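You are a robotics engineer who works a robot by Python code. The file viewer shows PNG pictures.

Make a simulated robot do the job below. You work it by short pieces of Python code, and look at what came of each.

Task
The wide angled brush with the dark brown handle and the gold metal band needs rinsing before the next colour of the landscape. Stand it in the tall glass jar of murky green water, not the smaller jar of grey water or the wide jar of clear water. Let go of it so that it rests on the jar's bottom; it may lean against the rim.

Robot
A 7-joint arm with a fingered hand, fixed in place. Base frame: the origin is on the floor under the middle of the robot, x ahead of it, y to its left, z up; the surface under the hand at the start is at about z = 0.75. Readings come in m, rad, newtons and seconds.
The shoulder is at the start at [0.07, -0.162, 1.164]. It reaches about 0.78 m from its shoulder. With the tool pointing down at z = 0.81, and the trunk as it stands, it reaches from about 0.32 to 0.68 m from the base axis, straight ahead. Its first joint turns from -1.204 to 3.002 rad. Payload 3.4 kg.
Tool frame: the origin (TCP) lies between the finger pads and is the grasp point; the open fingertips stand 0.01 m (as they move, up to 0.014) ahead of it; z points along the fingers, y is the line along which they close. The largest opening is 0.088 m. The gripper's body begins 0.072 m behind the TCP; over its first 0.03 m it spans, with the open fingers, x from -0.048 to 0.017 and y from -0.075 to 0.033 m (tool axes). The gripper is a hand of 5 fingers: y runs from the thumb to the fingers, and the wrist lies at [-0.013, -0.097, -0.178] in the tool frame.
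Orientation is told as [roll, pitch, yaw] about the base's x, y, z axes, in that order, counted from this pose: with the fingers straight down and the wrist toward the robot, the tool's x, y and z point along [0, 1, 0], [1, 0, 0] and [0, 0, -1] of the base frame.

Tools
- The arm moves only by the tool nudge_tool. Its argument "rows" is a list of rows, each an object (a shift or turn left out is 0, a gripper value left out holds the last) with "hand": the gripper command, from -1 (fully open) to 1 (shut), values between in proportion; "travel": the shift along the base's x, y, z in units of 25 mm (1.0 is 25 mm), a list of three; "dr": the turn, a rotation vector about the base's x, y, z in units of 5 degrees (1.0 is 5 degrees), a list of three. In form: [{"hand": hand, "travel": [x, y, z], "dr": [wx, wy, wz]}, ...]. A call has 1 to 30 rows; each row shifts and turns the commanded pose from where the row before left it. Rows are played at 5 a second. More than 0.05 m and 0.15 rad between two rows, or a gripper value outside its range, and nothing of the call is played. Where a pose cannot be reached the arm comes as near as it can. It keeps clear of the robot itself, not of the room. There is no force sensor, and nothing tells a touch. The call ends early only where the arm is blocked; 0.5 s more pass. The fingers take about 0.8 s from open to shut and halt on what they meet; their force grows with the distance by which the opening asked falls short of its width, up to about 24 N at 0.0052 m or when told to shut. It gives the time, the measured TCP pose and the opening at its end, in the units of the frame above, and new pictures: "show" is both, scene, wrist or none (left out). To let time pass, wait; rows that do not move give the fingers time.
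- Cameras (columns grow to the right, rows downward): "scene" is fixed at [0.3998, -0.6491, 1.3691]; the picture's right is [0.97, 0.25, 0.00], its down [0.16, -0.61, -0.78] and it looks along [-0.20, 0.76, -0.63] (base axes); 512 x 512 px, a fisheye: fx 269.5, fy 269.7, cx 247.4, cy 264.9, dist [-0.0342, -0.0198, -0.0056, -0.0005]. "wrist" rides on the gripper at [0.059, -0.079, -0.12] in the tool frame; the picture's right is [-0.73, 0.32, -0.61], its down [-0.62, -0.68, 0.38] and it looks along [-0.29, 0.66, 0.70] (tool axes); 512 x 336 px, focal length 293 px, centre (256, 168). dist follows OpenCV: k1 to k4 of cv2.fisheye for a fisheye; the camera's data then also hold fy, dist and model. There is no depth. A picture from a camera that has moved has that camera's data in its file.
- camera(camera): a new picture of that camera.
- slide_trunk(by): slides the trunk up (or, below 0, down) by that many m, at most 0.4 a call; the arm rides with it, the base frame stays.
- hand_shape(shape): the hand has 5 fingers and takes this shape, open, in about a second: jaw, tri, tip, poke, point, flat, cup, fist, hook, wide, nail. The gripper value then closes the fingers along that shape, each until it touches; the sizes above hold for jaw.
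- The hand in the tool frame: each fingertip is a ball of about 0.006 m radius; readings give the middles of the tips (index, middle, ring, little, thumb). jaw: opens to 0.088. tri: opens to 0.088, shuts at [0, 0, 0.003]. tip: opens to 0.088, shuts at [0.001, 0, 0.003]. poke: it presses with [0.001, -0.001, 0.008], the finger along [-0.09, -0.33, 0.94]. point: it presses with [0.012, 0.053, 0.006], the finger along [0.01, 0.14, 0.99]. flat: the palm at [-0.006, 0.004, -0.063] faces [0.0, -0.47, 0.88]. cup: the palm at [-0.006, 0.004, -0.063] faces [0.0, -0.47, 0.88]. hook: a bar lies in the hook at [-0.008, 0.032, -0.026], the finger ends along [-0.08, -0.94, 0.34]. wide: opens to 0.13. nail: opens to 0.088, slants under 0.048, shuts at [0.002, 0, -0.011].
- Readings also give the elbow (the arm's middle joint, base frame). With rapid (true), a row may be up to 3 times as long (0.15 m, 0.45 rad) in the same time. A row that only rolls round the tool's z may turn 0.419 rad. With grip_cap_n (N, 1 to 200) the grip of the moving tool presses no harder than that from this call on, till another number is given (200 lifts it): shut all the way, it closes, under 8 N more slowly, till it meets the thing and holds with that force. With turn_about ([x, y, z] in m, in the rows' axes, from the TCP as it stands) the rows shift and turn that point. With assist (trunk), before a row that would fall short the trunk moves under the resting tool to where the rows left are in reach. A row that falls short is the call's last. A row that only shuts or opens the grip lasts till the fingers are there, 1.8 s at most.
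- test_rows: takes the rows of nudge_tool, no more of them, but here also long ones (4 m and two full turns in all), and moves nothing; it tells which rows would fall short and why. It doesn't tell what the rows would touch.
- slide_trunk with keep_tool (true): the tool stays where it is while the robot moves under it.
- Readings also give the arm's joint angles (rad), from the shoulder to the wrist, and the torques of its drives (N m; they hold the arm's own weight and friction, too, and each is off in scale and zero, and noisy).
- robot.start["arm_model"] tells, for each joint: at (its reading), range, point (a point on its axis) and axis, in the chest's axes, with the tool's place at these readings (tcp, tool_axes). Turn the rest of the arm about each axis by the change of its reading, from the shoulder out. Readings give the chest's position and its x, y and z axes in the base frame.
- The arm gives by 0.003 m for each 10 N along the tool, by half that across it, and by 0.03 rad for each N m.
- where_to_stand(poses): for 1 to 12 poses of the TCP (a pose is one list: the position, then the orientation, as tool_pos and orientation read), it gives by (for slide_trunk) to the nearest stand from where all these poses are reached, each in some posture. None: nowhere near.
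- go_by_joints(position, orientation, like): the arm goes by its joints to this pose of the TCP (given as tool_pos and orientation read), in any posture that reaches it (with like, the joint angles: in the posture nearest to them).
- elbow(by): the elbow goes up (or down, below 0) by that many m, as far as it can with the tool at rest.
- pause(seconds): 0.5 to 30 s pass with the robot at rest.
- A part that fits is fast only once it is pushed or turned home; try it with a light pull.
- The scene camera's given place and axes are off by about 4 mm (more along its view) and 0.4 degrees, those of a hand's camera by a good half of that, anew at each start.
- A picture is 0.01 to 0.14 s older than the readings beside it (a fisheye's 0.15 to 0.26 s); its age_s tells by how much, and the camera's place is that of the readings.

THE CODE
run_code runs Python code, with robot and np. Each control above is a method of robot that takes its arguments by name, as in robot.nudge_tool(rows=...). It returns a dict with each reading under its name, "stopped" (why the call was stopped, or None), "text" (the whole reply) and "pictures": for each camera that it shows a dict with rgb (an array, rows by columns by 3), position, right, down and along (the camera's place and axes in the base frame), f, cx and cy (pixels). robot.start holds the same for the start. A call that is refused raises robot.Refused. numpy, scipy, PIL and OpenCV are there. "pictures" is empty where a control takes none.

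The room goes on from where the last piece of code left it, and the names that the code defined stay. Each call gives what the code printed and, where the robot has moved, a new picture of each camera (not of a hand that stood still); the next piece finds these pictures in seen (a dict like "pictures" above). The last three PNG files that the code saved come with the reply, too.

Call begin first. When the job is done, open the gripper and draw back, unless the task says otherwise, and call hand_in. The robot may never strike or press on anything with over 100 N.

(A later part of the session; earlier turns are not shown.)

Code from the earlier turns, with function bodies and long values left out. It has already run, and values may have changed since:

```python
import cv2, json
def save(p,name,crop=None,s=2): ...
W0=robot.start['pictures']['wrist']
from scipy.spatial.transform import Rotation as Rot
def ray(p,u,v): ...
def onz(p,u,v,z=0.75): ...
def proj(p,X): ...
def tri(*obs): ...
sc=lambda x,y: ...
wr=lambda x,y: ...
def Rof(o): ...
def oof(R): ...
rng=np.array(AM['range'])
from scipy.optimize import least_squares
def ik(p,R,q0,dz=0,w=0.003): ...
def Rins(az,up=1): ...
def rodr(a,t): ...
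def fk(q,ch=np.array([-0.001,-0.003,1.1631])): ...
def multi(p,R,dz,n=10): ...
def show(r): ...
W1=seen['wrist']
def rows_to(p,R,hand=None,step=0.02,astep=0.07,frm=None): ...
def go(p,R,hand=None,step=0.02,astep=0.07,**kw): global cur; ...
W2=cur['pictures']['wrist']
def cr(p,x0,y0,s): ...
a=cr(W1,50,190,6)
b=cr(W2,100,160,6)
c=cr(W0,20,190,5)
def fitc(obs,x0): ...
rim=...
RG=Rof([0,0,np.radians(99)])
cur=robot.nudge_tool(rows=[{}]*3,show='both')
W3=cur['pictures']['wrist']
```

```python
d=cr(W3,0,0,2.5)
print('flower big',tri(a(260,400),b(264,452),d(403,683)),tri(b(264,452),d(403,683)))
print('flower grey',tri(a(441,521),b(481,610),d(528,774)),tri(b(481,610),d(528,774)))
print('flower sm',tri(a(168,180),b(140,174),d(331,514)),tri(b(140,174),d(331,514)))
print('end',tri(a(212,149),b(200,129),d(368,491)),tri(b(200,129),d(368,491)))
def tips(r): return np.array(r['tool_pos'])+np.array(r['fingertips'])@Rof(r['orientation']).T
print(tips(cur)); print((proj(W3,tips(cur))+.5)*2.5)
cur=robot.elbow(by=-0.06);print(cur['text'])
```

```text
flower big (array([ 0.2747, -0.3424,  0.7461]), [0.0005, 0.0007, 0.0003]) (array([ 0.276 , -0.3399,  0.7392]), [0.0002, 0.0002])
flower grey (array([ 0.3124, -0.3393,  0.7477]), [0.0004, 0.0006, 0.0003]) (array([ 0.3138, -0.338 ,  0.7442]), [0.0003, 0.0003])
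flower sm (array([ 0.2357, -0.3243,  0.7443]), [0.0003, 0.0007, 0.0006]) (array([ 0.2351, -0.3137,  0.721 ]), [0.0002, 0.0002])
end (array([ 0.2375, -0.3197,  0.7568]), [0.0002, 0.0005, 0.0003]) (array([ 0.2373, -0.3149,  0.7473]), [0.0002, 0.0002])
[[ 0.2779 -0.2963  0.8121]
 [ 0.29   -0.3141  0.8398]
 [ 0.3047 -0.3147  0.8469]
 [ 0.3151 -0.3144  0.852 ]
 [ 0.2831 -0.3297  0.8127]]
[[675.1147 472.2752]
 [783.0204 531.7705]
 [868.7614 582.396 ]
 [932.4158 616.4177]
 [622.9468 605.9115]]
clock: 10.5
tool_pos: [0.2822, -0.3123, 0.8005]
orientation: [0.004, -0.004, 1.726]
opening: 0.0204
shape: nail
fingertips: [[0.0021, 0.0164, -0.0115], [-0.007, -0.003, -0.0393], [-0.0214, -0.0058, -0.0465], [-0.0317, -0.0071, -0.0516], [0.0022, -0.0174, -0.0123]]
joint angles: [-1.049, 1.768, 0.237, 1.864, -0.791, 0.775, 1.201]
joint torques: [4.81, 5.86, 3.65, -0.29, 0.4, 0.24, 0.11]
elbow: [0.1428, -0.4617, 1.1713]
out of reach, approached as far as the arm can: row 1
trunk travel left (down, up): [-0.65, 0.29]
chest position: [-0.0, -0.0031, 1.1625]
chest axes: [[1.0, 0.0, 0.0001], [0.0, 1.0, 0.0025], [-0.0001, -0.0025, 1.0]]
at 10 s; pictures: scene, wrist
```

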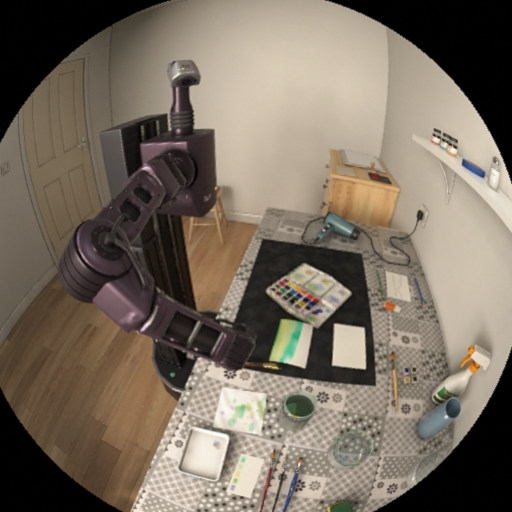

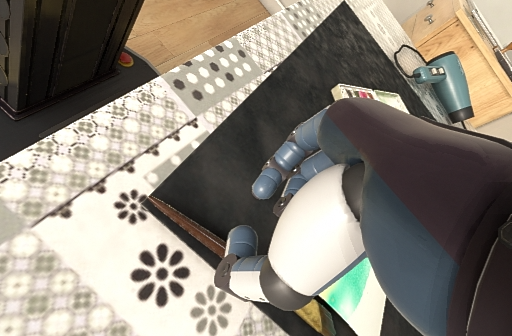

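```python
dz=0.12
q0=np.array([0.44,1.11,-1.34,1.31,-0.97,0.83,1.03])
def ikmin(p,R,q0,dz):
    ch=np.array([0,-0.003,1.1631+dz]);mid=rng.mean(1);hw=(rng[:,1]-rng[:,0])/2
    def f(q):
        a,b,_=fk(q,ch);return np.r_[(a-p)*5,Rot.from_matrix(b@R.T).as_rotvec(),0.004*((q-mid)/hw)**3,0.01*(q-q0)]
    r=least_squares(f,np.clip(q0,rng[:,0]+.01,rng[:,1]-.01),bounds=(rng[:,0],rng[:,1]))
    return r.x,np.linalg.norm(r.fun[:6]),fk(r.x,ch)[2]
def Rt(az,tilt):
    # tool z tilted down by tilt from the horizontal, about the closing axis
    R=Rins(np.radians(az),1);return R@Rot.from_euler('y',np.radians(-tilt)).as_matrix()
print(Rt(0,15))
def path(way,q,dz,n=5):
    for (p0,Ra),(p1,Rb) in zip(way[:-1],way[1:]):
        w=Rot.from_matrix(Rb@Ra.T).as_rotvec()
        for s in np.linspace(0,1,n+1)[1:]:
            p=np.array(p0)*(1-s)+np.array(p1)*s;R=Rot.from_rotvec(w*s).as_matrix()@Ra
            q,e,pts=ikmin(p,R,q,dz);print(p.round(2),q.round(2),round(e,3),pts[3].round(2))
        print()
for az in (0,20):
    path([([.281,-.313,.86],RG),([.281,-.313,.742],RG),([.281,-.313,.9],RG),([.455,-.427,1.02],Rt(az,10)),([.455,-.427,.885],Rt(az,10))],q0,dz,4)
```

```text
[[ 0.2071  0.6     0.7727]
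 [ 0.1553 -0.8     0.5796]
 [ 0.9659  0.     -0.2588]]
[ 0.28 -0.31  0.83] [ 0.52  1.31 -1.32  1.61 -1.04  0.86  1.2 ] 0.0 [ 0.13 -0.45  1.19]
[ 0.28 -0.31  0.8 ] [ 0.48  1.23 -1.33  1.5  -1.02  0.85  1.14] 0.0 [ 0.14 -0.44  1.17]
[ 0.28 -0.31  0.77] [ 0.45  1.15 -1.33  1.38 -1.    0.85  1.06] 0.0 [ 0.14 -0.43  1.15]
[ 0.28 -0.31  0.74] [ 0.43  1.06 -1.32  1.23 -0.97  0.86  0.98] 0.0 [ 0.15 -0.42  1.13]

[ 0.28 -0.31  0.78] [ 0.46  1.18 -1.32  1.42 -1.01  0.85  1.09] 0.0 [ 0.14 -0.44  1.16]
[ 0.28 -0.31  0.82] [ 0.5   1.28 -1.32  1.57 -1.03  0.86  1.18] 0.0 [ 0.13 -0.45  1.19]
[ 0.28 -0.31  0.86] [ 0.54  1.38 -1.3   1.7  -1.05  0.88  1.26] 0.0 [ 0.12 -0.46  1.21]
[ 0.28 -0.31  0.9 ] [ 0.58  1.47 -1.27  1.81 -1.05  0.93  1.34] 0.0 [ 0.11 -0.47  1.24]

[ 0.32 -0.34  0.93] [ 0.47  1.41 -1.18  1.38 -0.34  1.14  1.22] 0.0 [ 0.11 -0.46  1.22]
[ 0.37 -0.37  0.96] [ 0.33  1.36 -1.12  1.16  0.21  1.21  1.38] 0.0 [ 0.11 -0.46  1.2 ]
[ 0.41 -0.4   0.99] [ 0.18  1.41 -1.1   1.33  0.84  1.01  1.47] 0.0 [ 0.1  -0.46  1.21]
[ 0.46 -0.43  1.02] [ 0.18  1.51 -1.08  1.68  1.72  0.77  1.23] 0.0 [ 0.09 -0.47  1.24]

[ 0.46 -0.43  0.99] [ 0.17  1.41 -1.09  1.57  1.65  0.79  1.26] 0.0 [ 0.1  -0.46  1.21]
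[ 0.46 -0.43  0.95] [ 0.17  1.31 -1.11  1.44  1.57  0.8   1.31] 0.0 [ 0.1  -0.45  1.18]
[ 0.46 -0.43  0.92] [ 0.19  1.21 -1.13  1.29  1.48  0.82  1.38] 0.0 [ 0.11 -0.44  1.15]
[ 0.46 -0.43  0.88] [ 0.21  1.09 -1.16  1.12  1.39  0.85  1.48] 0.0 [ 0.12 -0.42  1.12]

[ 0.28 -0.31  0.83] [ 0.52  1.31 -1.32  1.61 -1.04  0.86  1.2 ] 0.0 [ 0.13 -0.45  1.19]
[ 0.28 -0.31  0.8 ] [ 0.48  1.23 -1.33  1.5  -1.02  0.85  1.14] 0.0 [ 0.14 -0.44  1.17]
[ 0.28 -0.31  0.77] [ 0.45  1.15 -1.33  1.38 -1.    0.85  1.06] 0.0 [ 0.14 -0.43  1.15]
[ 0.28 -0.31  0.74] [ 0.43  1.06 -1.32  1.23 -0.97  0.86  0.98] 0.0 [ 0.15 -0.42  1.13]

[ 0.28 -0.31  0.78] [ 0.46  1.18 -1.32  1.42 -1.01  0.85  1.09] 0.0 [ 0.14 -0.44  1.16]
[ 0.28 -0.31  0.82] [ 0.5   1.28 -1.32  1.57 -1.03  0.86  1.18] 0.0 [ 0.13 -0.45  1.19]
[ 0.28 -0.31  0.86] [ 0.54  1.38 -1.3   1.7  -1.05  0.88  1.26] 0.0 [ 0.12 -0.46  1.21]
[ 0.28 -0.31  0.9 ] [ 0.58  1.47 -1.27  1.81 -1.05  0.93  1.34] 0.0 [ 0.11 -0.47  1.24]

[ 0.32 -0.34  0.93] [ 0.54  1.38 -1.18  1.36 -0.48  1.2   1.32] 0.0 [ 0.12 -0.46  1.22]
[ 0.37 -0.37  0.96] [ 0.47  1.29 -1.13  1.03 -0.07  1.35  1.57] 0.0 [ 0.13 -0.45  1.19]
[ 0.41 -0.4   0.99] [ 0.36  1.31 -1.09  1.05  0.35  1.18  1.86] 0.0 [ 0.12 -0.45  1.19]
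[ 0.46 -0.43  1.02] [ 0.27  1.44 -1.07  1.35  0.89  0.79  1.95] 0.0 [ 0.1  -0.47  1.22]

[ 0.46 -0.43  0.99] [ 0.27  1.34 -1.09  1.22  0.84  0.83  1.97] 0.0 [ 0.11 -0.46  1.2 ]
[ 0.46 -0.43  0.95] [ 0.29  1.23 -1.11  1.07  0.79  0.89  1.99] 0.0 [ 0.12 -0.45  1.17]
[ 0.46 -0.43  0.92] [ 0.32  1.11 -1.14  0.88  0.73  0.96  2.03] 0.0 [ 0.13 -0.43  1.13]
[ 0.46 -0.43  0.88] [ 0.37  0.94 -1.18  0.58  0.66  1.09  2.11] 0.0 [ 0.15 -0.4   1.1 ]
at 10 s; pictures: none, as the robot has not moved
```

```python
cur=robot.slide_trunk(by=0.12);show(cur)
qn,e,_=ikmin(np.array([.281,-.313,.88]),RG,np.array([0.54,1.38,-1.3,1.7,-1.05,0.88,1.26]),0.12)
qc=np.array(cur['joint angles'])
low=min(fk(qc+(qn-qc)*s,np.array(cur['chest position']))[0][2] for s in np.linspace(0,1,11));print(qn,low)
if low>0.84:
    cur=robot.go_by_joints(position=[.281,-.313,.88],orientation=[0,0,float(np.radians(99))],like=qn.tolist());show(cur)
    go([0.280,-0.313,0.775],RG,show='both');print(cur['text'])
    W4=cur['pictures']['wrist'];save(W4,'b.png',(100,130,380,336),4)
```

```text
{'stopped': None, 'clock': 12.6, 'tool_pos': [0.2826, -0.3122, 0.9189], 'orientation': [0.002, -0.004, 1.727], 'opening': 0.0204, 'joint angles': [-1.093, 1.761, 0.283, 1.859, -0.803, 0.777, 1.206], 'elbow': [0.1387, -0.4643, 1.2905], 'trunk travel left (down, up)': [-0.77, 0.17]}
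[ 0.5609  1.4233 -1.2868  1.7586 -1.0521  0.9018  1.3009] 0.8811982593918601
{'stopped': None, 'clock': 16.0, 'tool_pos': [0.2803, -0.3143, 0.8801], 'orientation': [-0.002, -0.003, 1.72], 'opening': 0.0204, 'joint angles': [-1.171, 1.808, 0.279, 1.829, -0.71, 0.709, 1.11], 'elbow': [0.1527, -0.4598, 1.2657], 'trunk travel left (down, up)': [-0.746, 0.194]}
{'stopped': None, 'clock': 16.9, 'tool_pos': [0.2815, -0.3129, 0.8689], 'orientation': [-0.002, -0.002, 1.728], 'opening': 0.0204, 'joint angles': [-1.168, 2.07, 0.01, 1.794, -0.133, 0.578, 0.625], 'elbow': [0.2179, -0.4352, 1.2919], 'trunk travel left (down, up)': [-0.746, 0.194]}
clock: 16.9
tool_pos: [0.2815, -0.3129, 0.8689]
orientation: [-0.002, -0.002, 1.728]
opening: 0.0204
shape: nail
fingertips: [[0.0021, 0.0164, -0.0115], [-0.007, -0.003, -0.0393], [-0.0214, -0.0058, -0.0465], [-0.0317, -0.0071, -0.0516], [0.0022, -0.0174, -0.0123]]
joint angles: [-1.168, 2.07, 0.01, 1.794, -0.133, 0.578, 0.625]
joint torques: [7.16, 4.03, 2.05, -0.6, 0.18, 0.38, 0.13]
elbow: [0.2179, -0.4352, 1.2919]
out of reach, approached as far as the arm can: row 1 (row 1: joint 1 at its end (1 is at the shoulder); short by 0.007 m and 0.0 rad)
joints allow a turn about the tool's z of: [0.873, 0.0]
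trunk travel left (down, up): [-0.746, 0.194]
chest position: [-0.0003, -0.0032, 1.26]
chest axes: [[1.0, -0.0001, 0.0003], [0.0001, 1.0, 0.0027], [-0.0003, -0.0027, 1.0]]
at 17 s; pictures: scene, wrist, b.png
```

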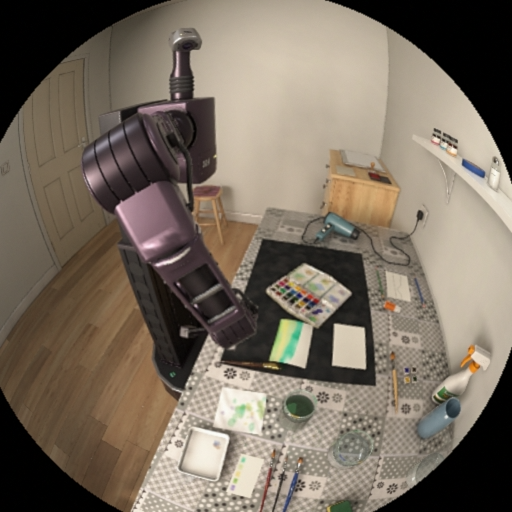

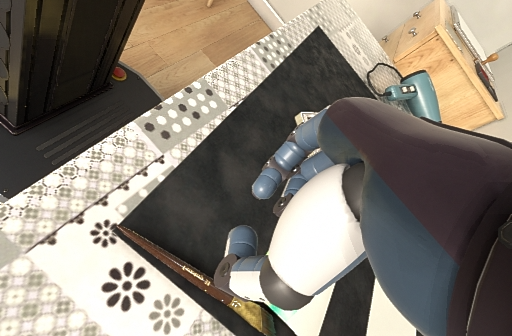

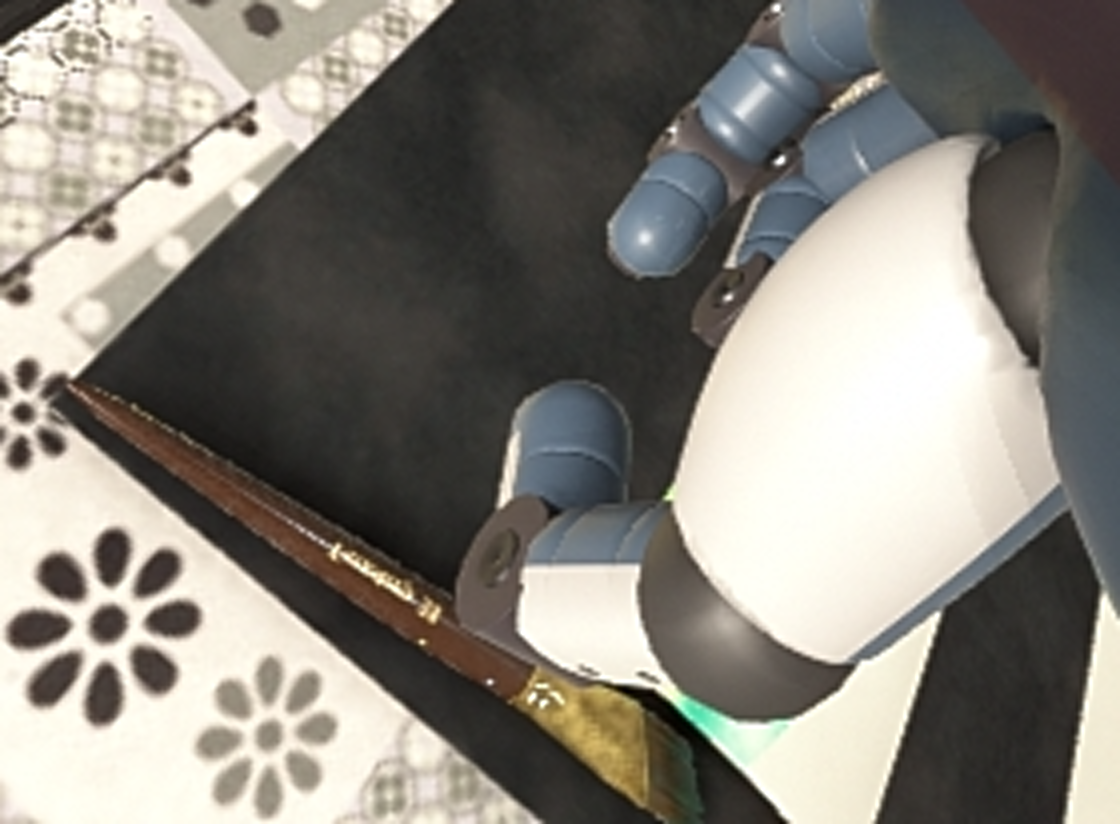

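```python
cur=robot.slide_trunk(by=0.09);show(cur)
dz=cur['chest position'][2]-1.1631
qn,e,_=ikmin(np.array([.281,-.313,.85]),RG,np.array([0.3,1.1,-1.0,1.4,-1.1,0.88,1.2]),dz);print(qn,e)
t=robot.test_rows(rows=rows_to([.281,-.313,.745],RG));print(t['text'])
cur=robot.go_by_joints(position=[.281,-.313,.85],orientation=[0,0,float(np.radians(99))],like=qn.tolist());print(cur['text'])
t=robot.test_rows(rows=rows_to([.281,-.313,.742],RG));print(t['text'])
```

```text
{'stopped': None, 'clock': 18.6, 'tool_pos': [0.2818, -0.3134, 0.9592], 'orientation': [0.0, -0.002, 1.728], 'opening': 0.0204, 'joint angles': [-1.171, 2.072, 0.012, 1.794, -0.131, 0.578, 0.623], 'elbow': [0.2168, -0.4332, 1.3848], 'trunk travel left (down, up)': [-0.836, 0.104]}
[ 0.2737  1.149  -1.0457  1.418  -1.1384  0.9275  1.1448] 1.1953757351248495e-05
would fall short: row 1, 2, 3, 4, 5, 6, 7, 8, 9, 10, 11 (row 1: joint 1 at its end (1 is at the shoulder); short by 0.019 m and 0.0 rad; another posture of the arm reaches the last pose; with assist the robot looks for a place from which the rows are in reach)
fingertips at the last pose, as now bent (base frame): [[0.276, -0.297, 0.756], [0.287, -0.315, 0.784], [0.302, -0.315, 0.791], [0.312, -0.315, 0.797], [0.281, -0.33, 0.757]]
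clock: 21.5
tool_pos: [0.2826, -0.3141, 0.8501]
orientation: [0.003, 0.001, 1.728]
opening: 0.0204
shape: nail
fingertips: [[0.0021, 0.0164, -0.0115], [-0.007, -0.003, -0.0393], [-0.0214, -0.0058, -0.0465], [-0.0317, -0.0071, -0.0516], [0.0022, -0.0174, -0.0123]]
joint angles: [0.251, 1.152, -1.005, 1.438, -1.169, 0.942, 1.178]
joint torques: [3.98, 10.75, 3.71, 0.59, 0.48, 0.19, 0.14]
elbow: [0.124, -0.434, 1.2103]
trunk travel left (down, up): [-0.836, 0.104]
chest position: [-0.001, -0.0031, 1.3479]
chest axes: [[1.0, 0.0001, 0.0], [-0.0001, 1.0, 0.0024], [0.0, -0.0024, 1.0]]
every row is in reach
fingertips at the last pose, as now bent (base frame): [[0.275, -0.296, 0.753], [0.286, -0.314, 0.781], [0.301, -0.314, 0.788], [0.311, -0.314, 0.794], [0.28, -0.329, 0.754]]
at 21 s; pictures: scene, wrist
```

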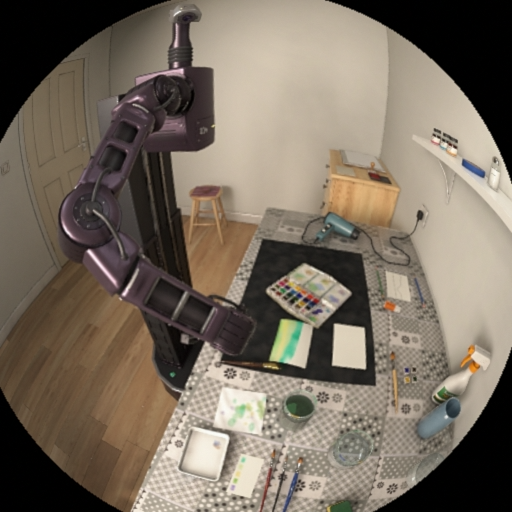

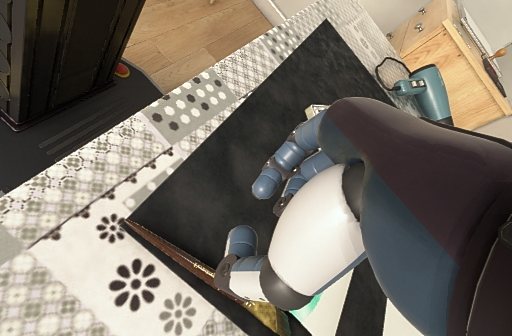

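```python
W5=seen['wrist']
go([0.281,-0.3125,0.765],RG,show='both');print(tips(cur))
W6=cur['pictures']['wrist'];save(W6,'b.png',(100,130,380,336),4)
```

```text
{'stopped': None, 'clock': 22.8, 'tool_pos': [0.2781, -0.3115, 0.765], 'orientation': [-0.005, -0.006, 1.726], 'opening': 0.0204, 'joint angles': [0.255, 0.887, -1.004, 1.004, -1.147, 0.983, 0.913], 'elbow': [0.1401, -0.3878, 1.1464], 'trunk travel left (down, up)': [-0.836, 0.104]}
[[ 0.2734 -0.2957  0.7766]
 [ 0.2853 -0.3136  0.8043]
 [ 0.3    -0.3142  0.8116]
 [ 0.3103 -0.314   0.8167]
 [ 0.2786 -0.3291  0.7772]]
at 23 s; pictures: scene, wrist, b.png
```

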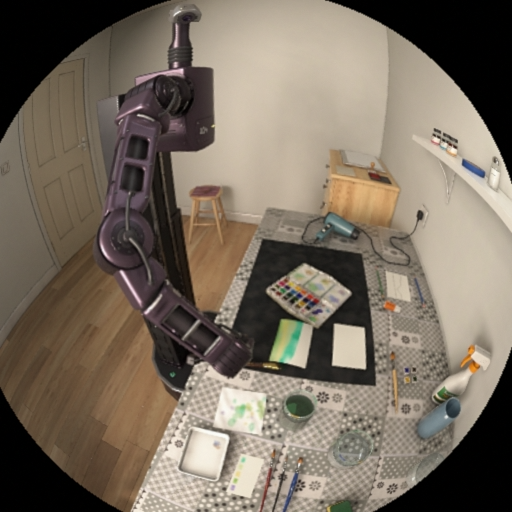

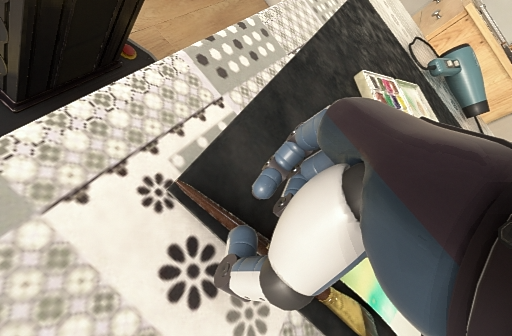

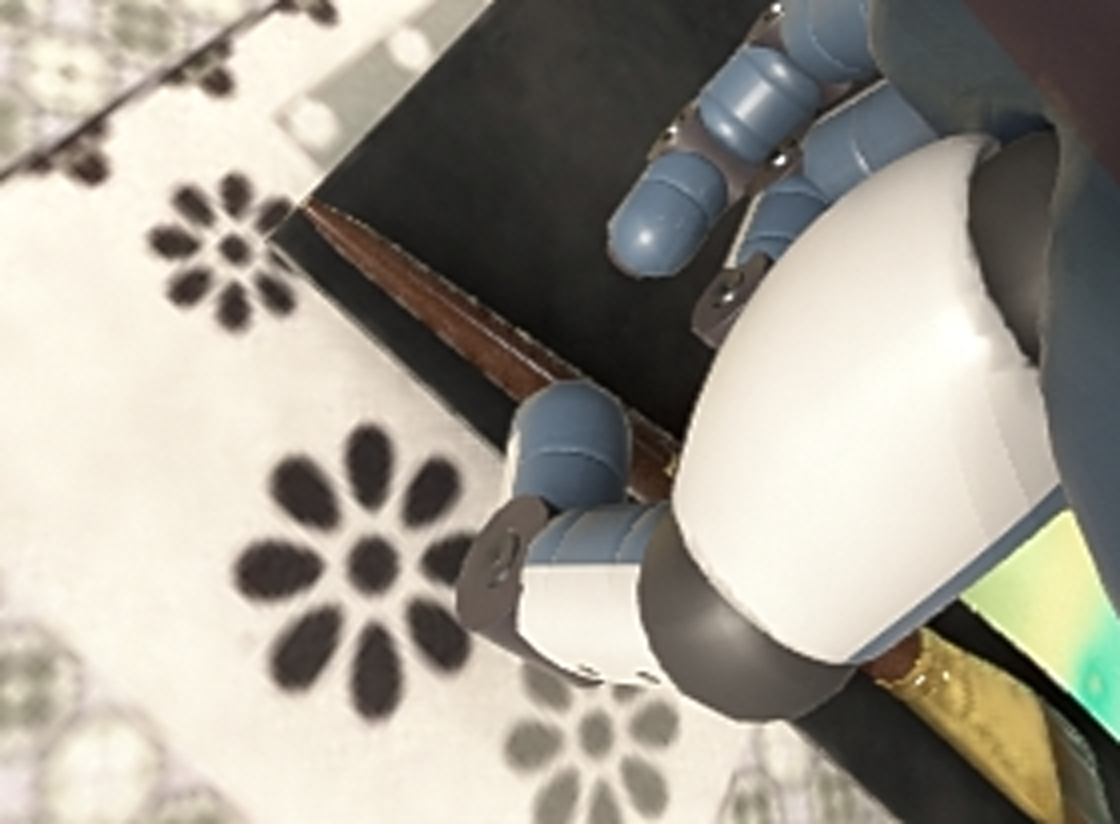

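```python
e4=cr(W4,100,130,4);e6=cr(W6,100,130,4)
feats={'big':[a(260,400),b(264,452),c(285,626),d(403,683),e4(107,624),e6(372,566)],
'grey':[a(441,521),b(481,610),c(368,489),d(528,774),e4(269,734),e6(595,740)],
'sm':[a(168,180),b(140,174),d(331,514),e4(22,412),e6(234,248)],
'end':[a(212,149),b(200,129),d(368,491),e4(68,383),e6(300,203)],
'fer':[a(742,470),b(823,560),c(343,300),e4(525,688),e6(905,660)],
'paper':[a(835,430),b(910,518),c(303,236),e6(960,598)]}
def corr(p,x):
    M=np.stack([p['right'],p['down'],p['along']],1);q=dict(p)
    q['position']=p['position']+M@x[:3];M=M@Rot.from_rotvec(x[3:6]).as_matrix()
    q['right'],q['down'],q['along']=M.T;return q
T6=tips(cur);tobs=[(T6[0],e6(652,234)),(T6[4],e6(573,438))]
names=list(feats)
X0=np.concatenate([tri(*feats[n])[0] for n in names])
def f(x):
    out=[x[:3]/0.0025,x[3:6]/0.004]
    for i,n in enumerate(names):
        for p,u,v in feats[n]: out.append((proj(corr(p,x),x[6+3*i:9+3*i])[0]-[u,v])/1.0)
    for X,(p,u,v) in tobs: out.append((proj(corr(p,x),X)[0]-[u,v])/1.0)
    out.append([(x[8]-x[11])/.0003,(x[8]-x[14])/.0003])
    return np.concatenate(out)
r=least_squares(f,np.r_[np.zeros(6),X0]);CX=r.x[:6];print(CX,np.abs(r.fun).max(),r.fun.std())
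for i,n in enumerate(names):print(n,r.x[6+3*i:9+3*i])
print(r.fun.round(1))
```

```text
[ 0.0018  0.0011 -0.001   0.0008  0.002  -0.0001] 2.35911244219551 0.7190478038860215
big [ 0.2769 -0.3431  0.7491]
grey [ 0.3149 -0.3395  0.7491]
sm [ 0.238  -0.3257  0.7491]
end [ 0.2396 -0.3195  0.7578]
fer [ 0.3529 -0.3015  0.7578]
paper [ 0.3635 -0.281   0.754 ]
[ 0.7  0.4 -0.4  0.2  0.5 -0.   0.1  0.7  0.1 -0.6 -0.7  0.8  0.6  1.
 -0.5 -1.5 -0.   0.5  0.3  0.8  0.3 -0.2 -0.5  0.5  0.4  1.1 -0.8 -0.9
  0.1 -0.4 -0.1  0.4  0.1 -1.   0.8  0.9 -0.6 -1.4 -0.3  0.6  0.2  0.3
  0.  -0.4  0.3  0.5 -1.1 -1.4  0.4  0.6  0.6  1.6  0.4  0.1  0.7  0.2
 -0.9 -2.4  0.1  0.5  0.2  0.6  0.3 -1.2  0.9 -0.1 -0.5  0.1  0.9 -1.4
 -1.1  0.8  0.  -0. ]
at 23 s; pictures: none, as the robot has not moved
```

```python
def mv(d,n=1,w=(0,0,0),hand=None,**kw):
    global cur
    row={'travel':(np.array(d)/n/0.025).tolist(),'dr':(np.array(w)/n/5).tolist()}
    if hand is not None: row['hand']=hand
    cur=robot.nudge_tool(rows=[dict(row) for _ in range(n)],**kw)
    if 'short' in cur['text'] or cur['stopped']: print(cur['text'])
    print(cur['tool_pos'],cur['orientation'],cur['opening'],cur['joint torques'])
    return cur
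mv([0.004,-0.0005,-0.011],3);print(tips(cur)[[0,4]])
for i in range(3):
    mv([0,0,-0.0022],1);print(tips(cur)[[0,4]])
W7=robot.camera(camera='wrist')['pictures']['wrist'];save(W7,'b.png',(100,130,380,336),4)
```

```text
[0.2823, -0.3121, 0.752] [-0.005, -0.006, 1.726] 0.0204 [5.25, 9.26, 2.37, 0.23, 0.33, 0.31, 0.14]
[[ 0.2776 -0.2963  0.7636]
 [ 0.2828 -0.3297  0.7642]]
[0.2827, -0.312, 0.7512] [-0.005, -0.004, 1.726] 0.0204 [5.43, 8.36, 2.64, -0.25, 0.4, 0.44, 0.07]
[[ 0.278  -0.2962  0.7628]
 [ 0.2832 -0.3296  0.7634]]
[0.2828, -0.3105, 0.7511] [-0.005, -0.004, 1.726] 0.0204 [5.52, 8.37, 2.54, -0.28, 0.41, 0.45, 0.08]
[[ 0.2781 -0.2947  0.7627]
 [ 0.2833 -0.3281  0.7633]]
[0.2832, -0.3118, 0.7486] [-0.005, -0.004, 1.726] 0.0204 [5.53, 8.39, 2.34, -0.28, 0.34, 0.5, 0.08]
[[ 0.2785 -0.296   0.7602]
 [ 0.2837 -0.3294  0.7608]]
at 25 s; pictures: scene, wrist, b.png
```

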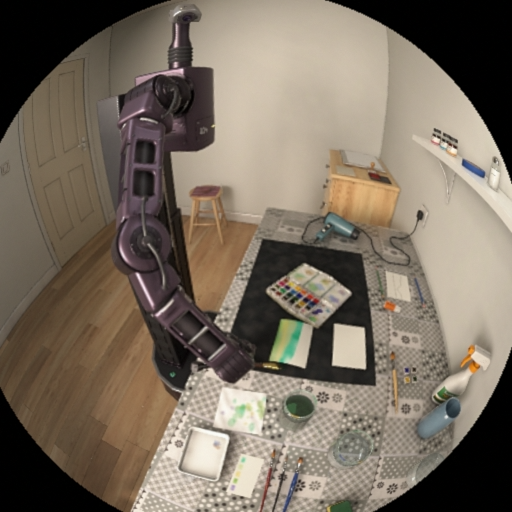

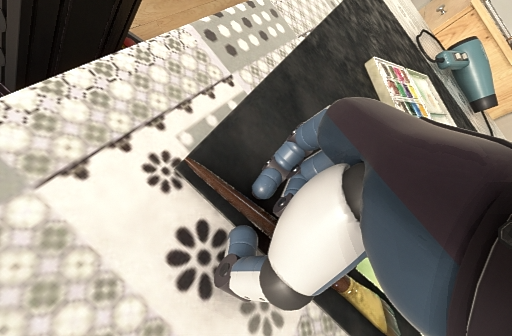

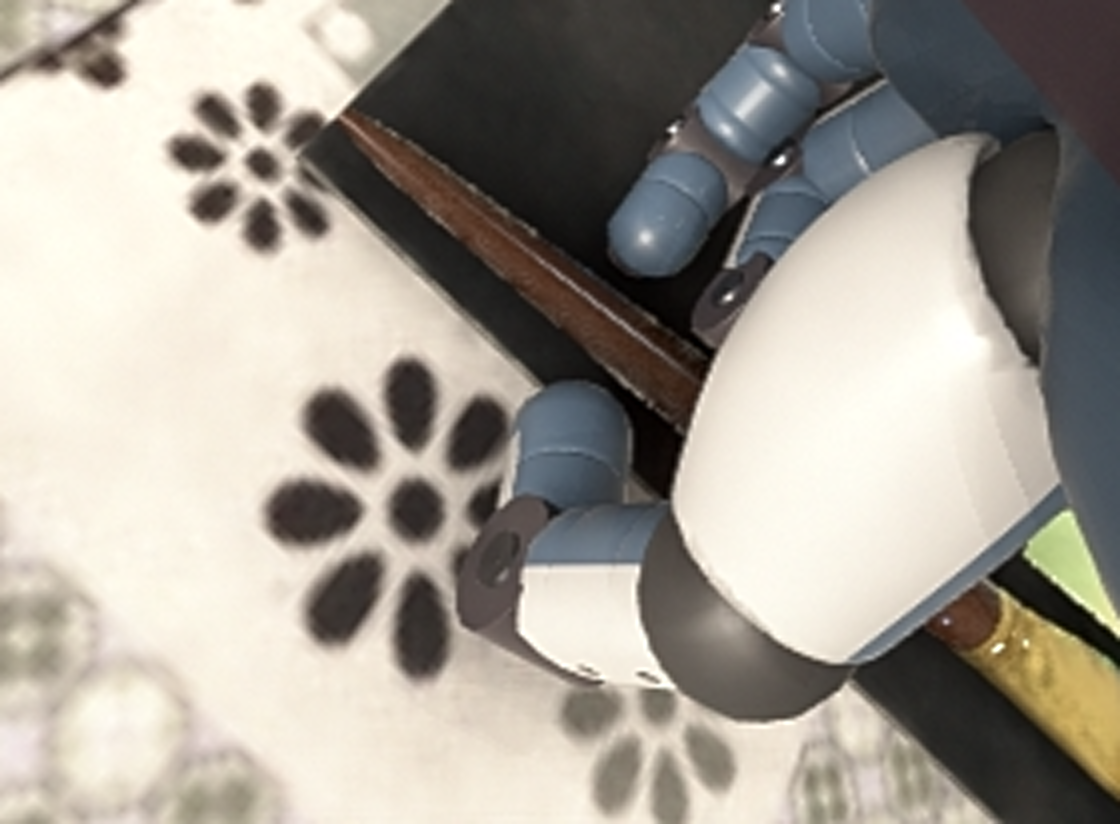

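```python
mv([0,0,-0.002],1,show='wrist');print(tips(cur)[[0,4]],cur['fingertips'])
W8=cur['pictures']['wrist'];save(W8,'b.png',(100,130,380,336),4)
def flow(A,B,box):
    g=lambda p:cv2.cvtColor(p['rgb'],cv2.COLOR_RGB2GRAY).astype(np.float32)[box[1]:box[3],box[0]:box[2]]
    M=np.eye(2,3,dtype=np.float32)
    _,M=cv2.findTransformECC(g(A),g(B),M,cv2.MOTION_TRANSLATION);return M[:,2]
print(flow(W7,W8,(140,148,182,196)))
X=np.array([0.238,-0.3257,0.7491]);print(proj(W7,X+[0,0,.002])-proj(W7,X))
```

```text
[0.2841, -0.313, 0.7466] [-0.005, -0.004, 1.726] 0.0205 [5.23, 8.38, 2.32, -0.47, 0.25, 0.23, 0.05]
[[ 0.2794 -0.2972  0.7582]
 [ 0.2846 -0.3306  0.7588]] [[0.0021, 0.0164, -0.0115], [-0.007, -0.003, -0.0393], [-0.0214, -0.0058, -0.0465], [-0.0317, -0.0071, -0.0516], [0.0022, -0.0174, -0.0123]]
[ 1.4848 -2.1236]
[[ 1.7868 -1.6667]]
at 26 s; pictures: scene, wrist, b.png
```

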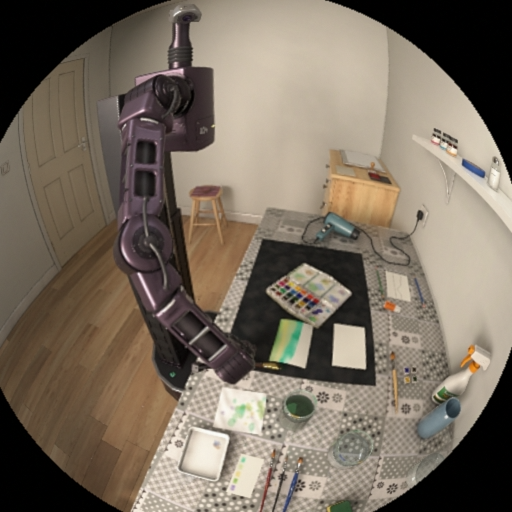

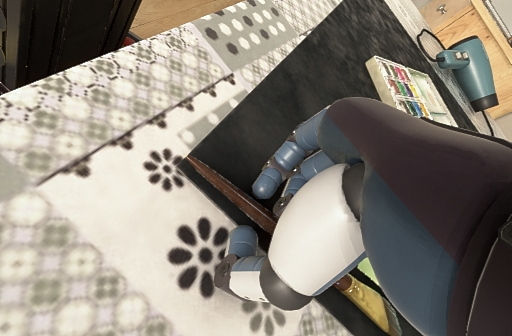

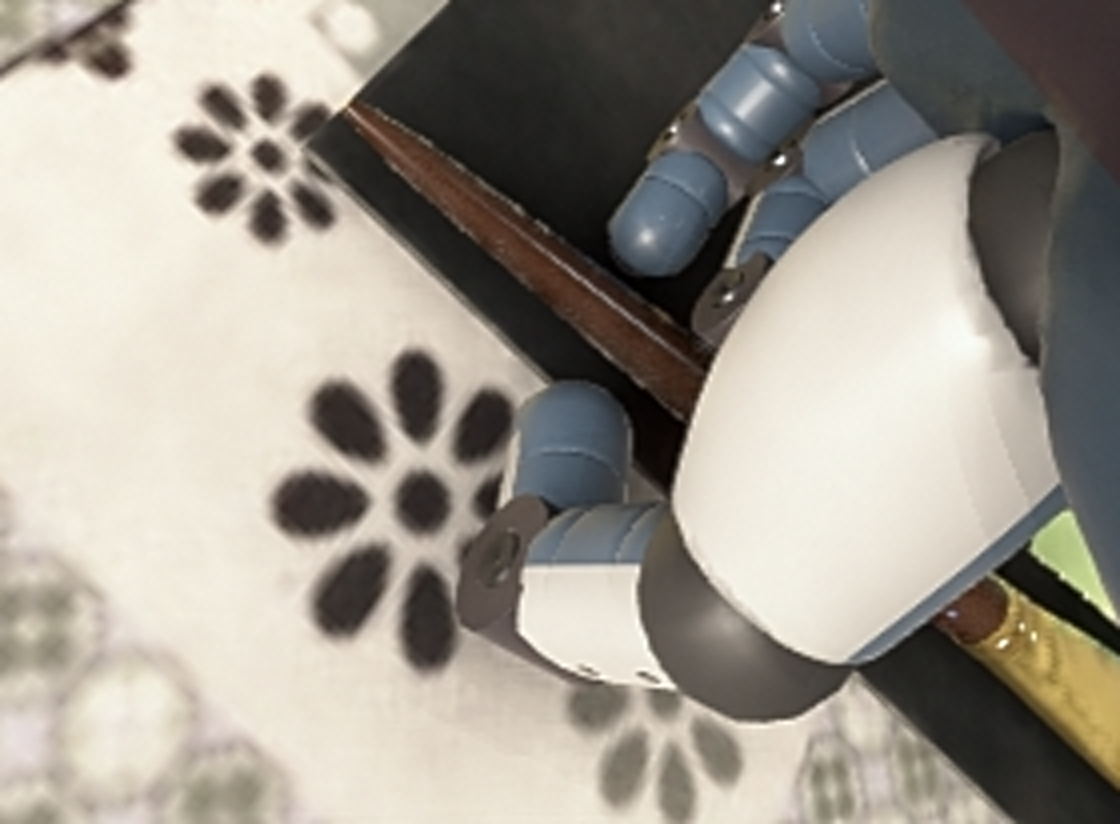

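```python
mv([0,0.0004,-0.0007],1,show='wrist');print(cur['fingertips'],flow(W8,cur['pictures']['wrist'],(140,148,182,196)))
mv([0,0,0],1,hand=1,grip_cap_n=5)
mv([0,0,0],3,show='wrist');print(cur['fingertips'])
W9=cur['pictures']['wrist'];save(W9,'b.png',(100,130,380,336),4)
```

```text
[0.2841, -0.3127, 0.7465] [-0.005, -0.006, 1.726] 0.0202 [4.51, 8.52, 2.01, -0.54, 0.04, -0.08, 0.06]
[[0.0021, 0.0154, -0.0111], [-0.007, -0.003, -0.0393], [-0.0214, -0.0058, -0.0465], [-0.0317, -0.0071, -0.0516], [0.0022, -0.0174, -0.0123]] [-0.1165  0.3439]
[0.2857, -0.312, 0.746] [-0.005, -0.004, 1.726] 0.0081 [4.61, 8.5, 2.03, -1.05, 0.0, 0.05, 0.01]
[0.2845, -0.3122, 0.746] [-0.005, -0.004, 1.726] 0.003 [4.5, 7.4, 1.74, -0.75, 0.09, 0.08, 0.02]
[[0.0039, 0.0033, -0.0129], [-0.0067, -0.0027, -0.047], [-0.0217, -0.0056, -0.052], [-0.0306, -0.0066, -0.057], [0.0022, -0.0127, -0.011]]
at 29 s; pictures: scene, wrist, b.png
```

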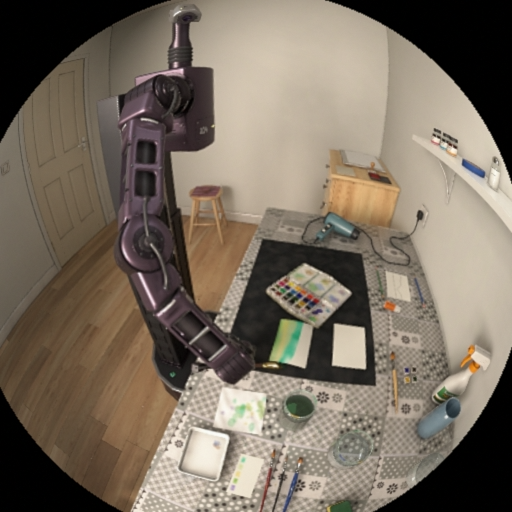

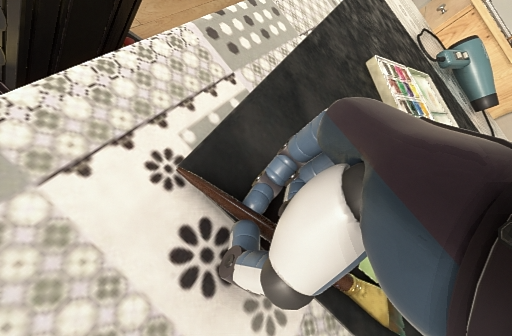

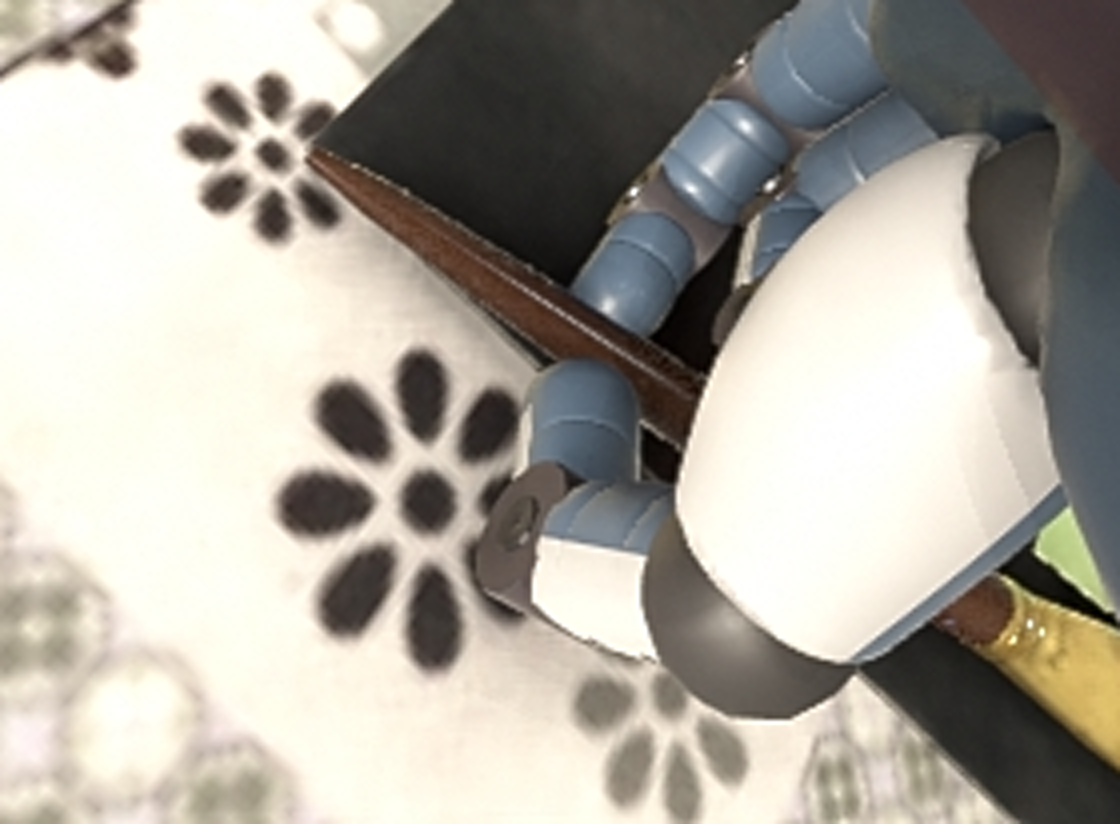

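```python
mv([0,0,0.016],3,show='wrist');print(cur['fingertips'])
W10=cur['pictures']['wrist'];save(W10,'b.png',(100,130,420,336),4)
```

```text
[0.2831, -0.312, 0.7616] [-0.005, -0.001, 1.726] 0.0022 [5.09, 8.46, 2.73, -0.19, 0.47, 0.48, 0.06]
[[0.0034, 0.0043, -0.0111], [-0.0075, -0.0029, -0.0485], [-0.0209, -0.0049, -0.0527], [-0.0315, -0.0046, -0.0581], [0.002, -0.0117, -0.0117]]
at 30 s; pictures: scene, wrist, b.png
```

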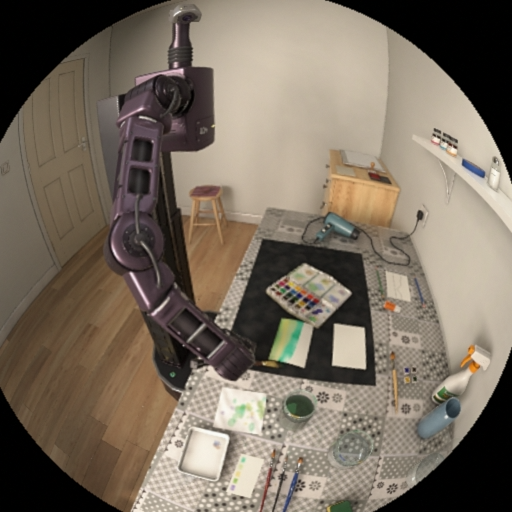

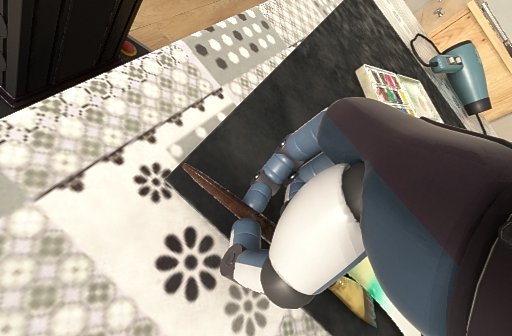

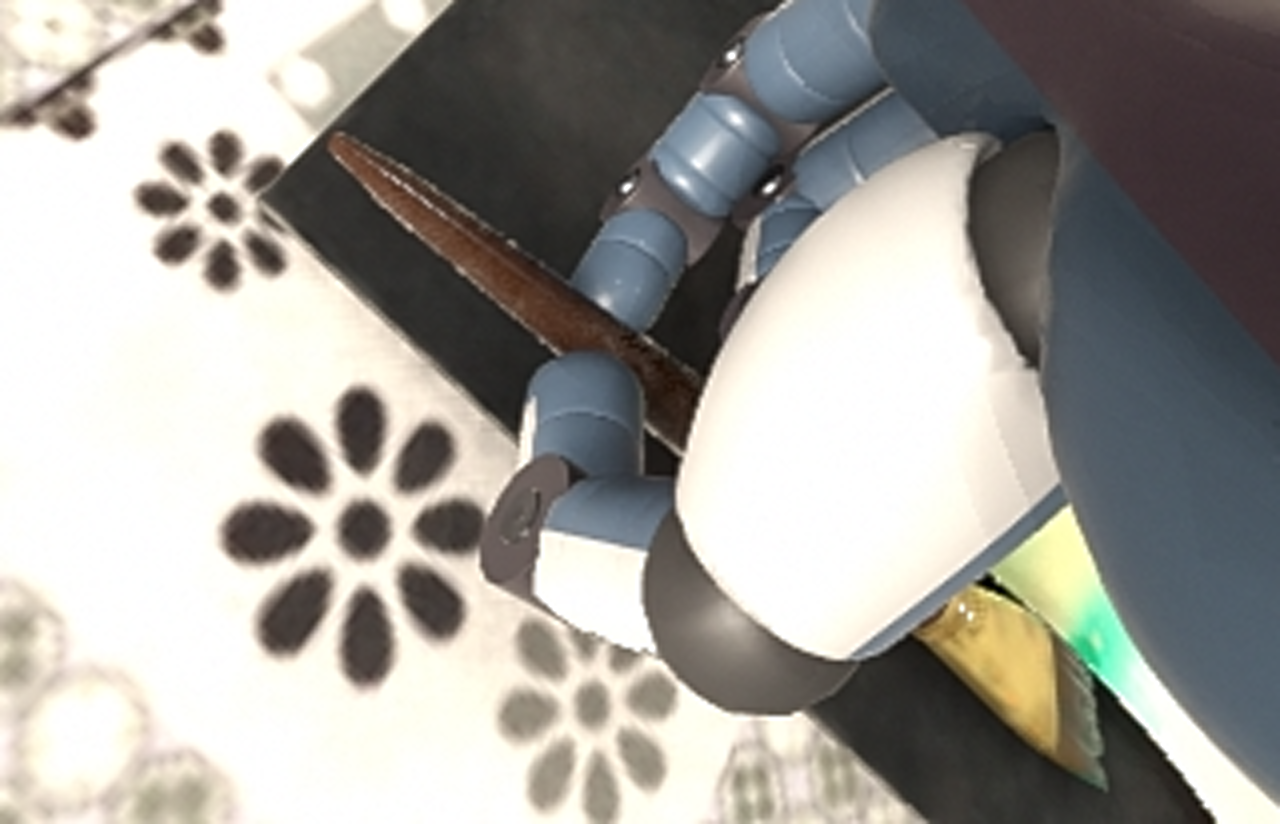

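```python
def totool(r,X): return (np.array(X)-r['tool_pos'])@Rof(r['orientation'])
C10=corr(W10,CX);e10=cr(C10,100,130,4)
o,r1=ray(*e10(333,138));_,r2=ray(*e10(945,612));_,r3=ray(*e10(1105,790))
for t1 in np.arange(0.118,0.14,0.003):
    P1=o+t1*r1
    # ferrule start at 0.1147 from the end
    bq=r2@(o-P1);t2=-bq+np.sqrt(bq**2-((o-P1)@(o-P1)-0.1147**2));P2=o+t2*r2
    u=(P2-P1)/0.1147
    A=totool(cur,P1);B=totool(cur,P2);s=(0.003-A[0])/(B[0]-A[0])
    print(round(t1,3),P1,P2,'tip z',round((P1+u*.172)[2],4),'at pinch',A+(B-A)*s,round(s*.1147,4))
save(seen['scene'],'a.png',(200,330,320,400),8)
```

```text
0.118 [ 0.2392 -0.3326  0.7865] [ 0.348  -0.3012  0.7682] tip z 0.7591 at pinch [ 0.003  -0.008  -0.0178] 0.0444
0.121 [ 0.2393 -0.3309  0.784 ] [ 0.3487 -0.3006  0.7676] tip z 0.7593 at pinch [ 0.003  -0.0069 -0.0161] 0.0439
0.124 [ 0.2393 -0.3291  0.7816] [ 0.3493 -0.3     0.7669] tip z 0.7596 at pinch [ 0.003  -0.0057 -0.0145] 0.0434
0.127 [ 0.2393 -0.3274  0.7791] [ 0.3498 -0.2995  0.7663] tip z 0.7599 at pinch [ 0.003  -0.0045 -0.0128] 0.043
0.13 [ 0.2394 -0.3256  0.7767] [ 0.3504 -0.299   0.7658] tip z 0.7603 at pinch [ 0.003  -0.0033 -0.0111] 0.0426
0.133 [ 0.2394 -0.3239  0.7743] [ 0.3509 -0.2986  0.7652] tip z 0.7608 at pinch [ 0.003  -0.0021 -0.0094] 0.0422
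0.136 [ 0.2394 -0.3222  0.7718] [ 0.3514 -0.2981  0.7648] tip z 0.7612 at pinch [ 0.003  -0.0009 -0.0077] 0.0418
0.139 [ 0.2394 -0.3204  0.7694] [ 0.3518 -0.2978  0.7643] tip z 0.7618 at pinch [ 0.003   0.0003 -0.006 ] 0.0415
at 30 s; pictures: a.png
```

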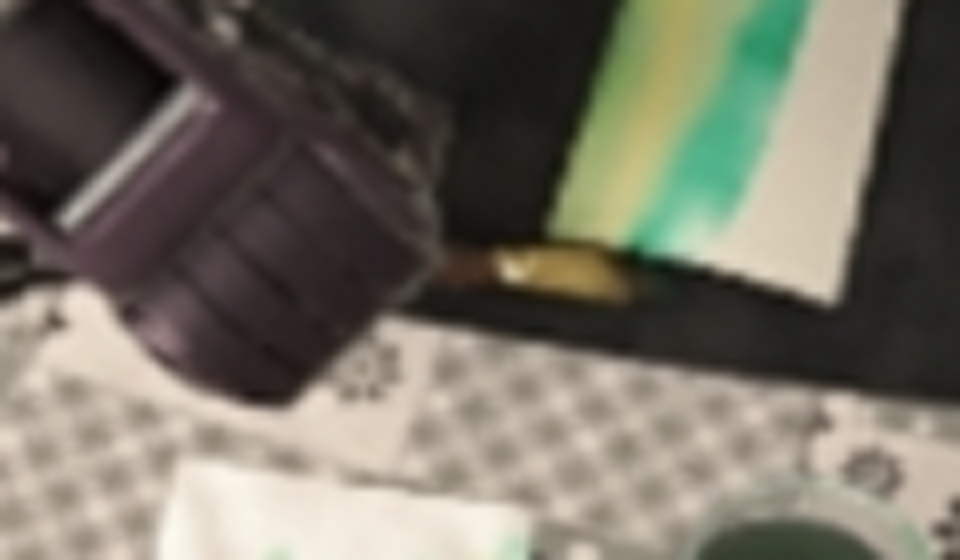

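```python
L=0.130;hd=np.array([np.cos(np.radians(12)),np.sin(np.radians(12)),0])
def arc(a0,a1,n,**kw):
    global cur
    A=np.radians(np.linspace(a0,a1,n+1));P=np.array([-L*np.cos(t)*hd+[0,0,L*np.sin(t)] for t in A])
    cur=robot.nudge_tool(rows=[{'travel':(dp/0.025).tolist()} for dp in np.diff(P,axis=0)],**kw)
    if 'short' in cur['text'] or cur['stopped']: print(cur['text'])
    print(cur['tool_pos'],cur['orientation'],cur['opening'],cur['fingertips'])
arc(8,28,7,show='both')
W11=cur['pictures']['wrist'];save(W11,'b.png',(100,100,420,336),4);save(cur['pictures']['scene'],'a.png',(200,310,320,400),8)
```

```text
[0.2973, -0.309, 0.8036] [-0.005, -0.003, 1.726] 0.0018 [[0.0034, 0.0043, -0.0111], [-0.0075, -0.0029, -0.0485], [-0.0209, -0.0049, -0.0527], [-0.0315, -0.0046, -0.0581], [0.0024, -0.0113, -0.0108]]
at 32 s; pictures: scene, wrist, b.png, a.png
```

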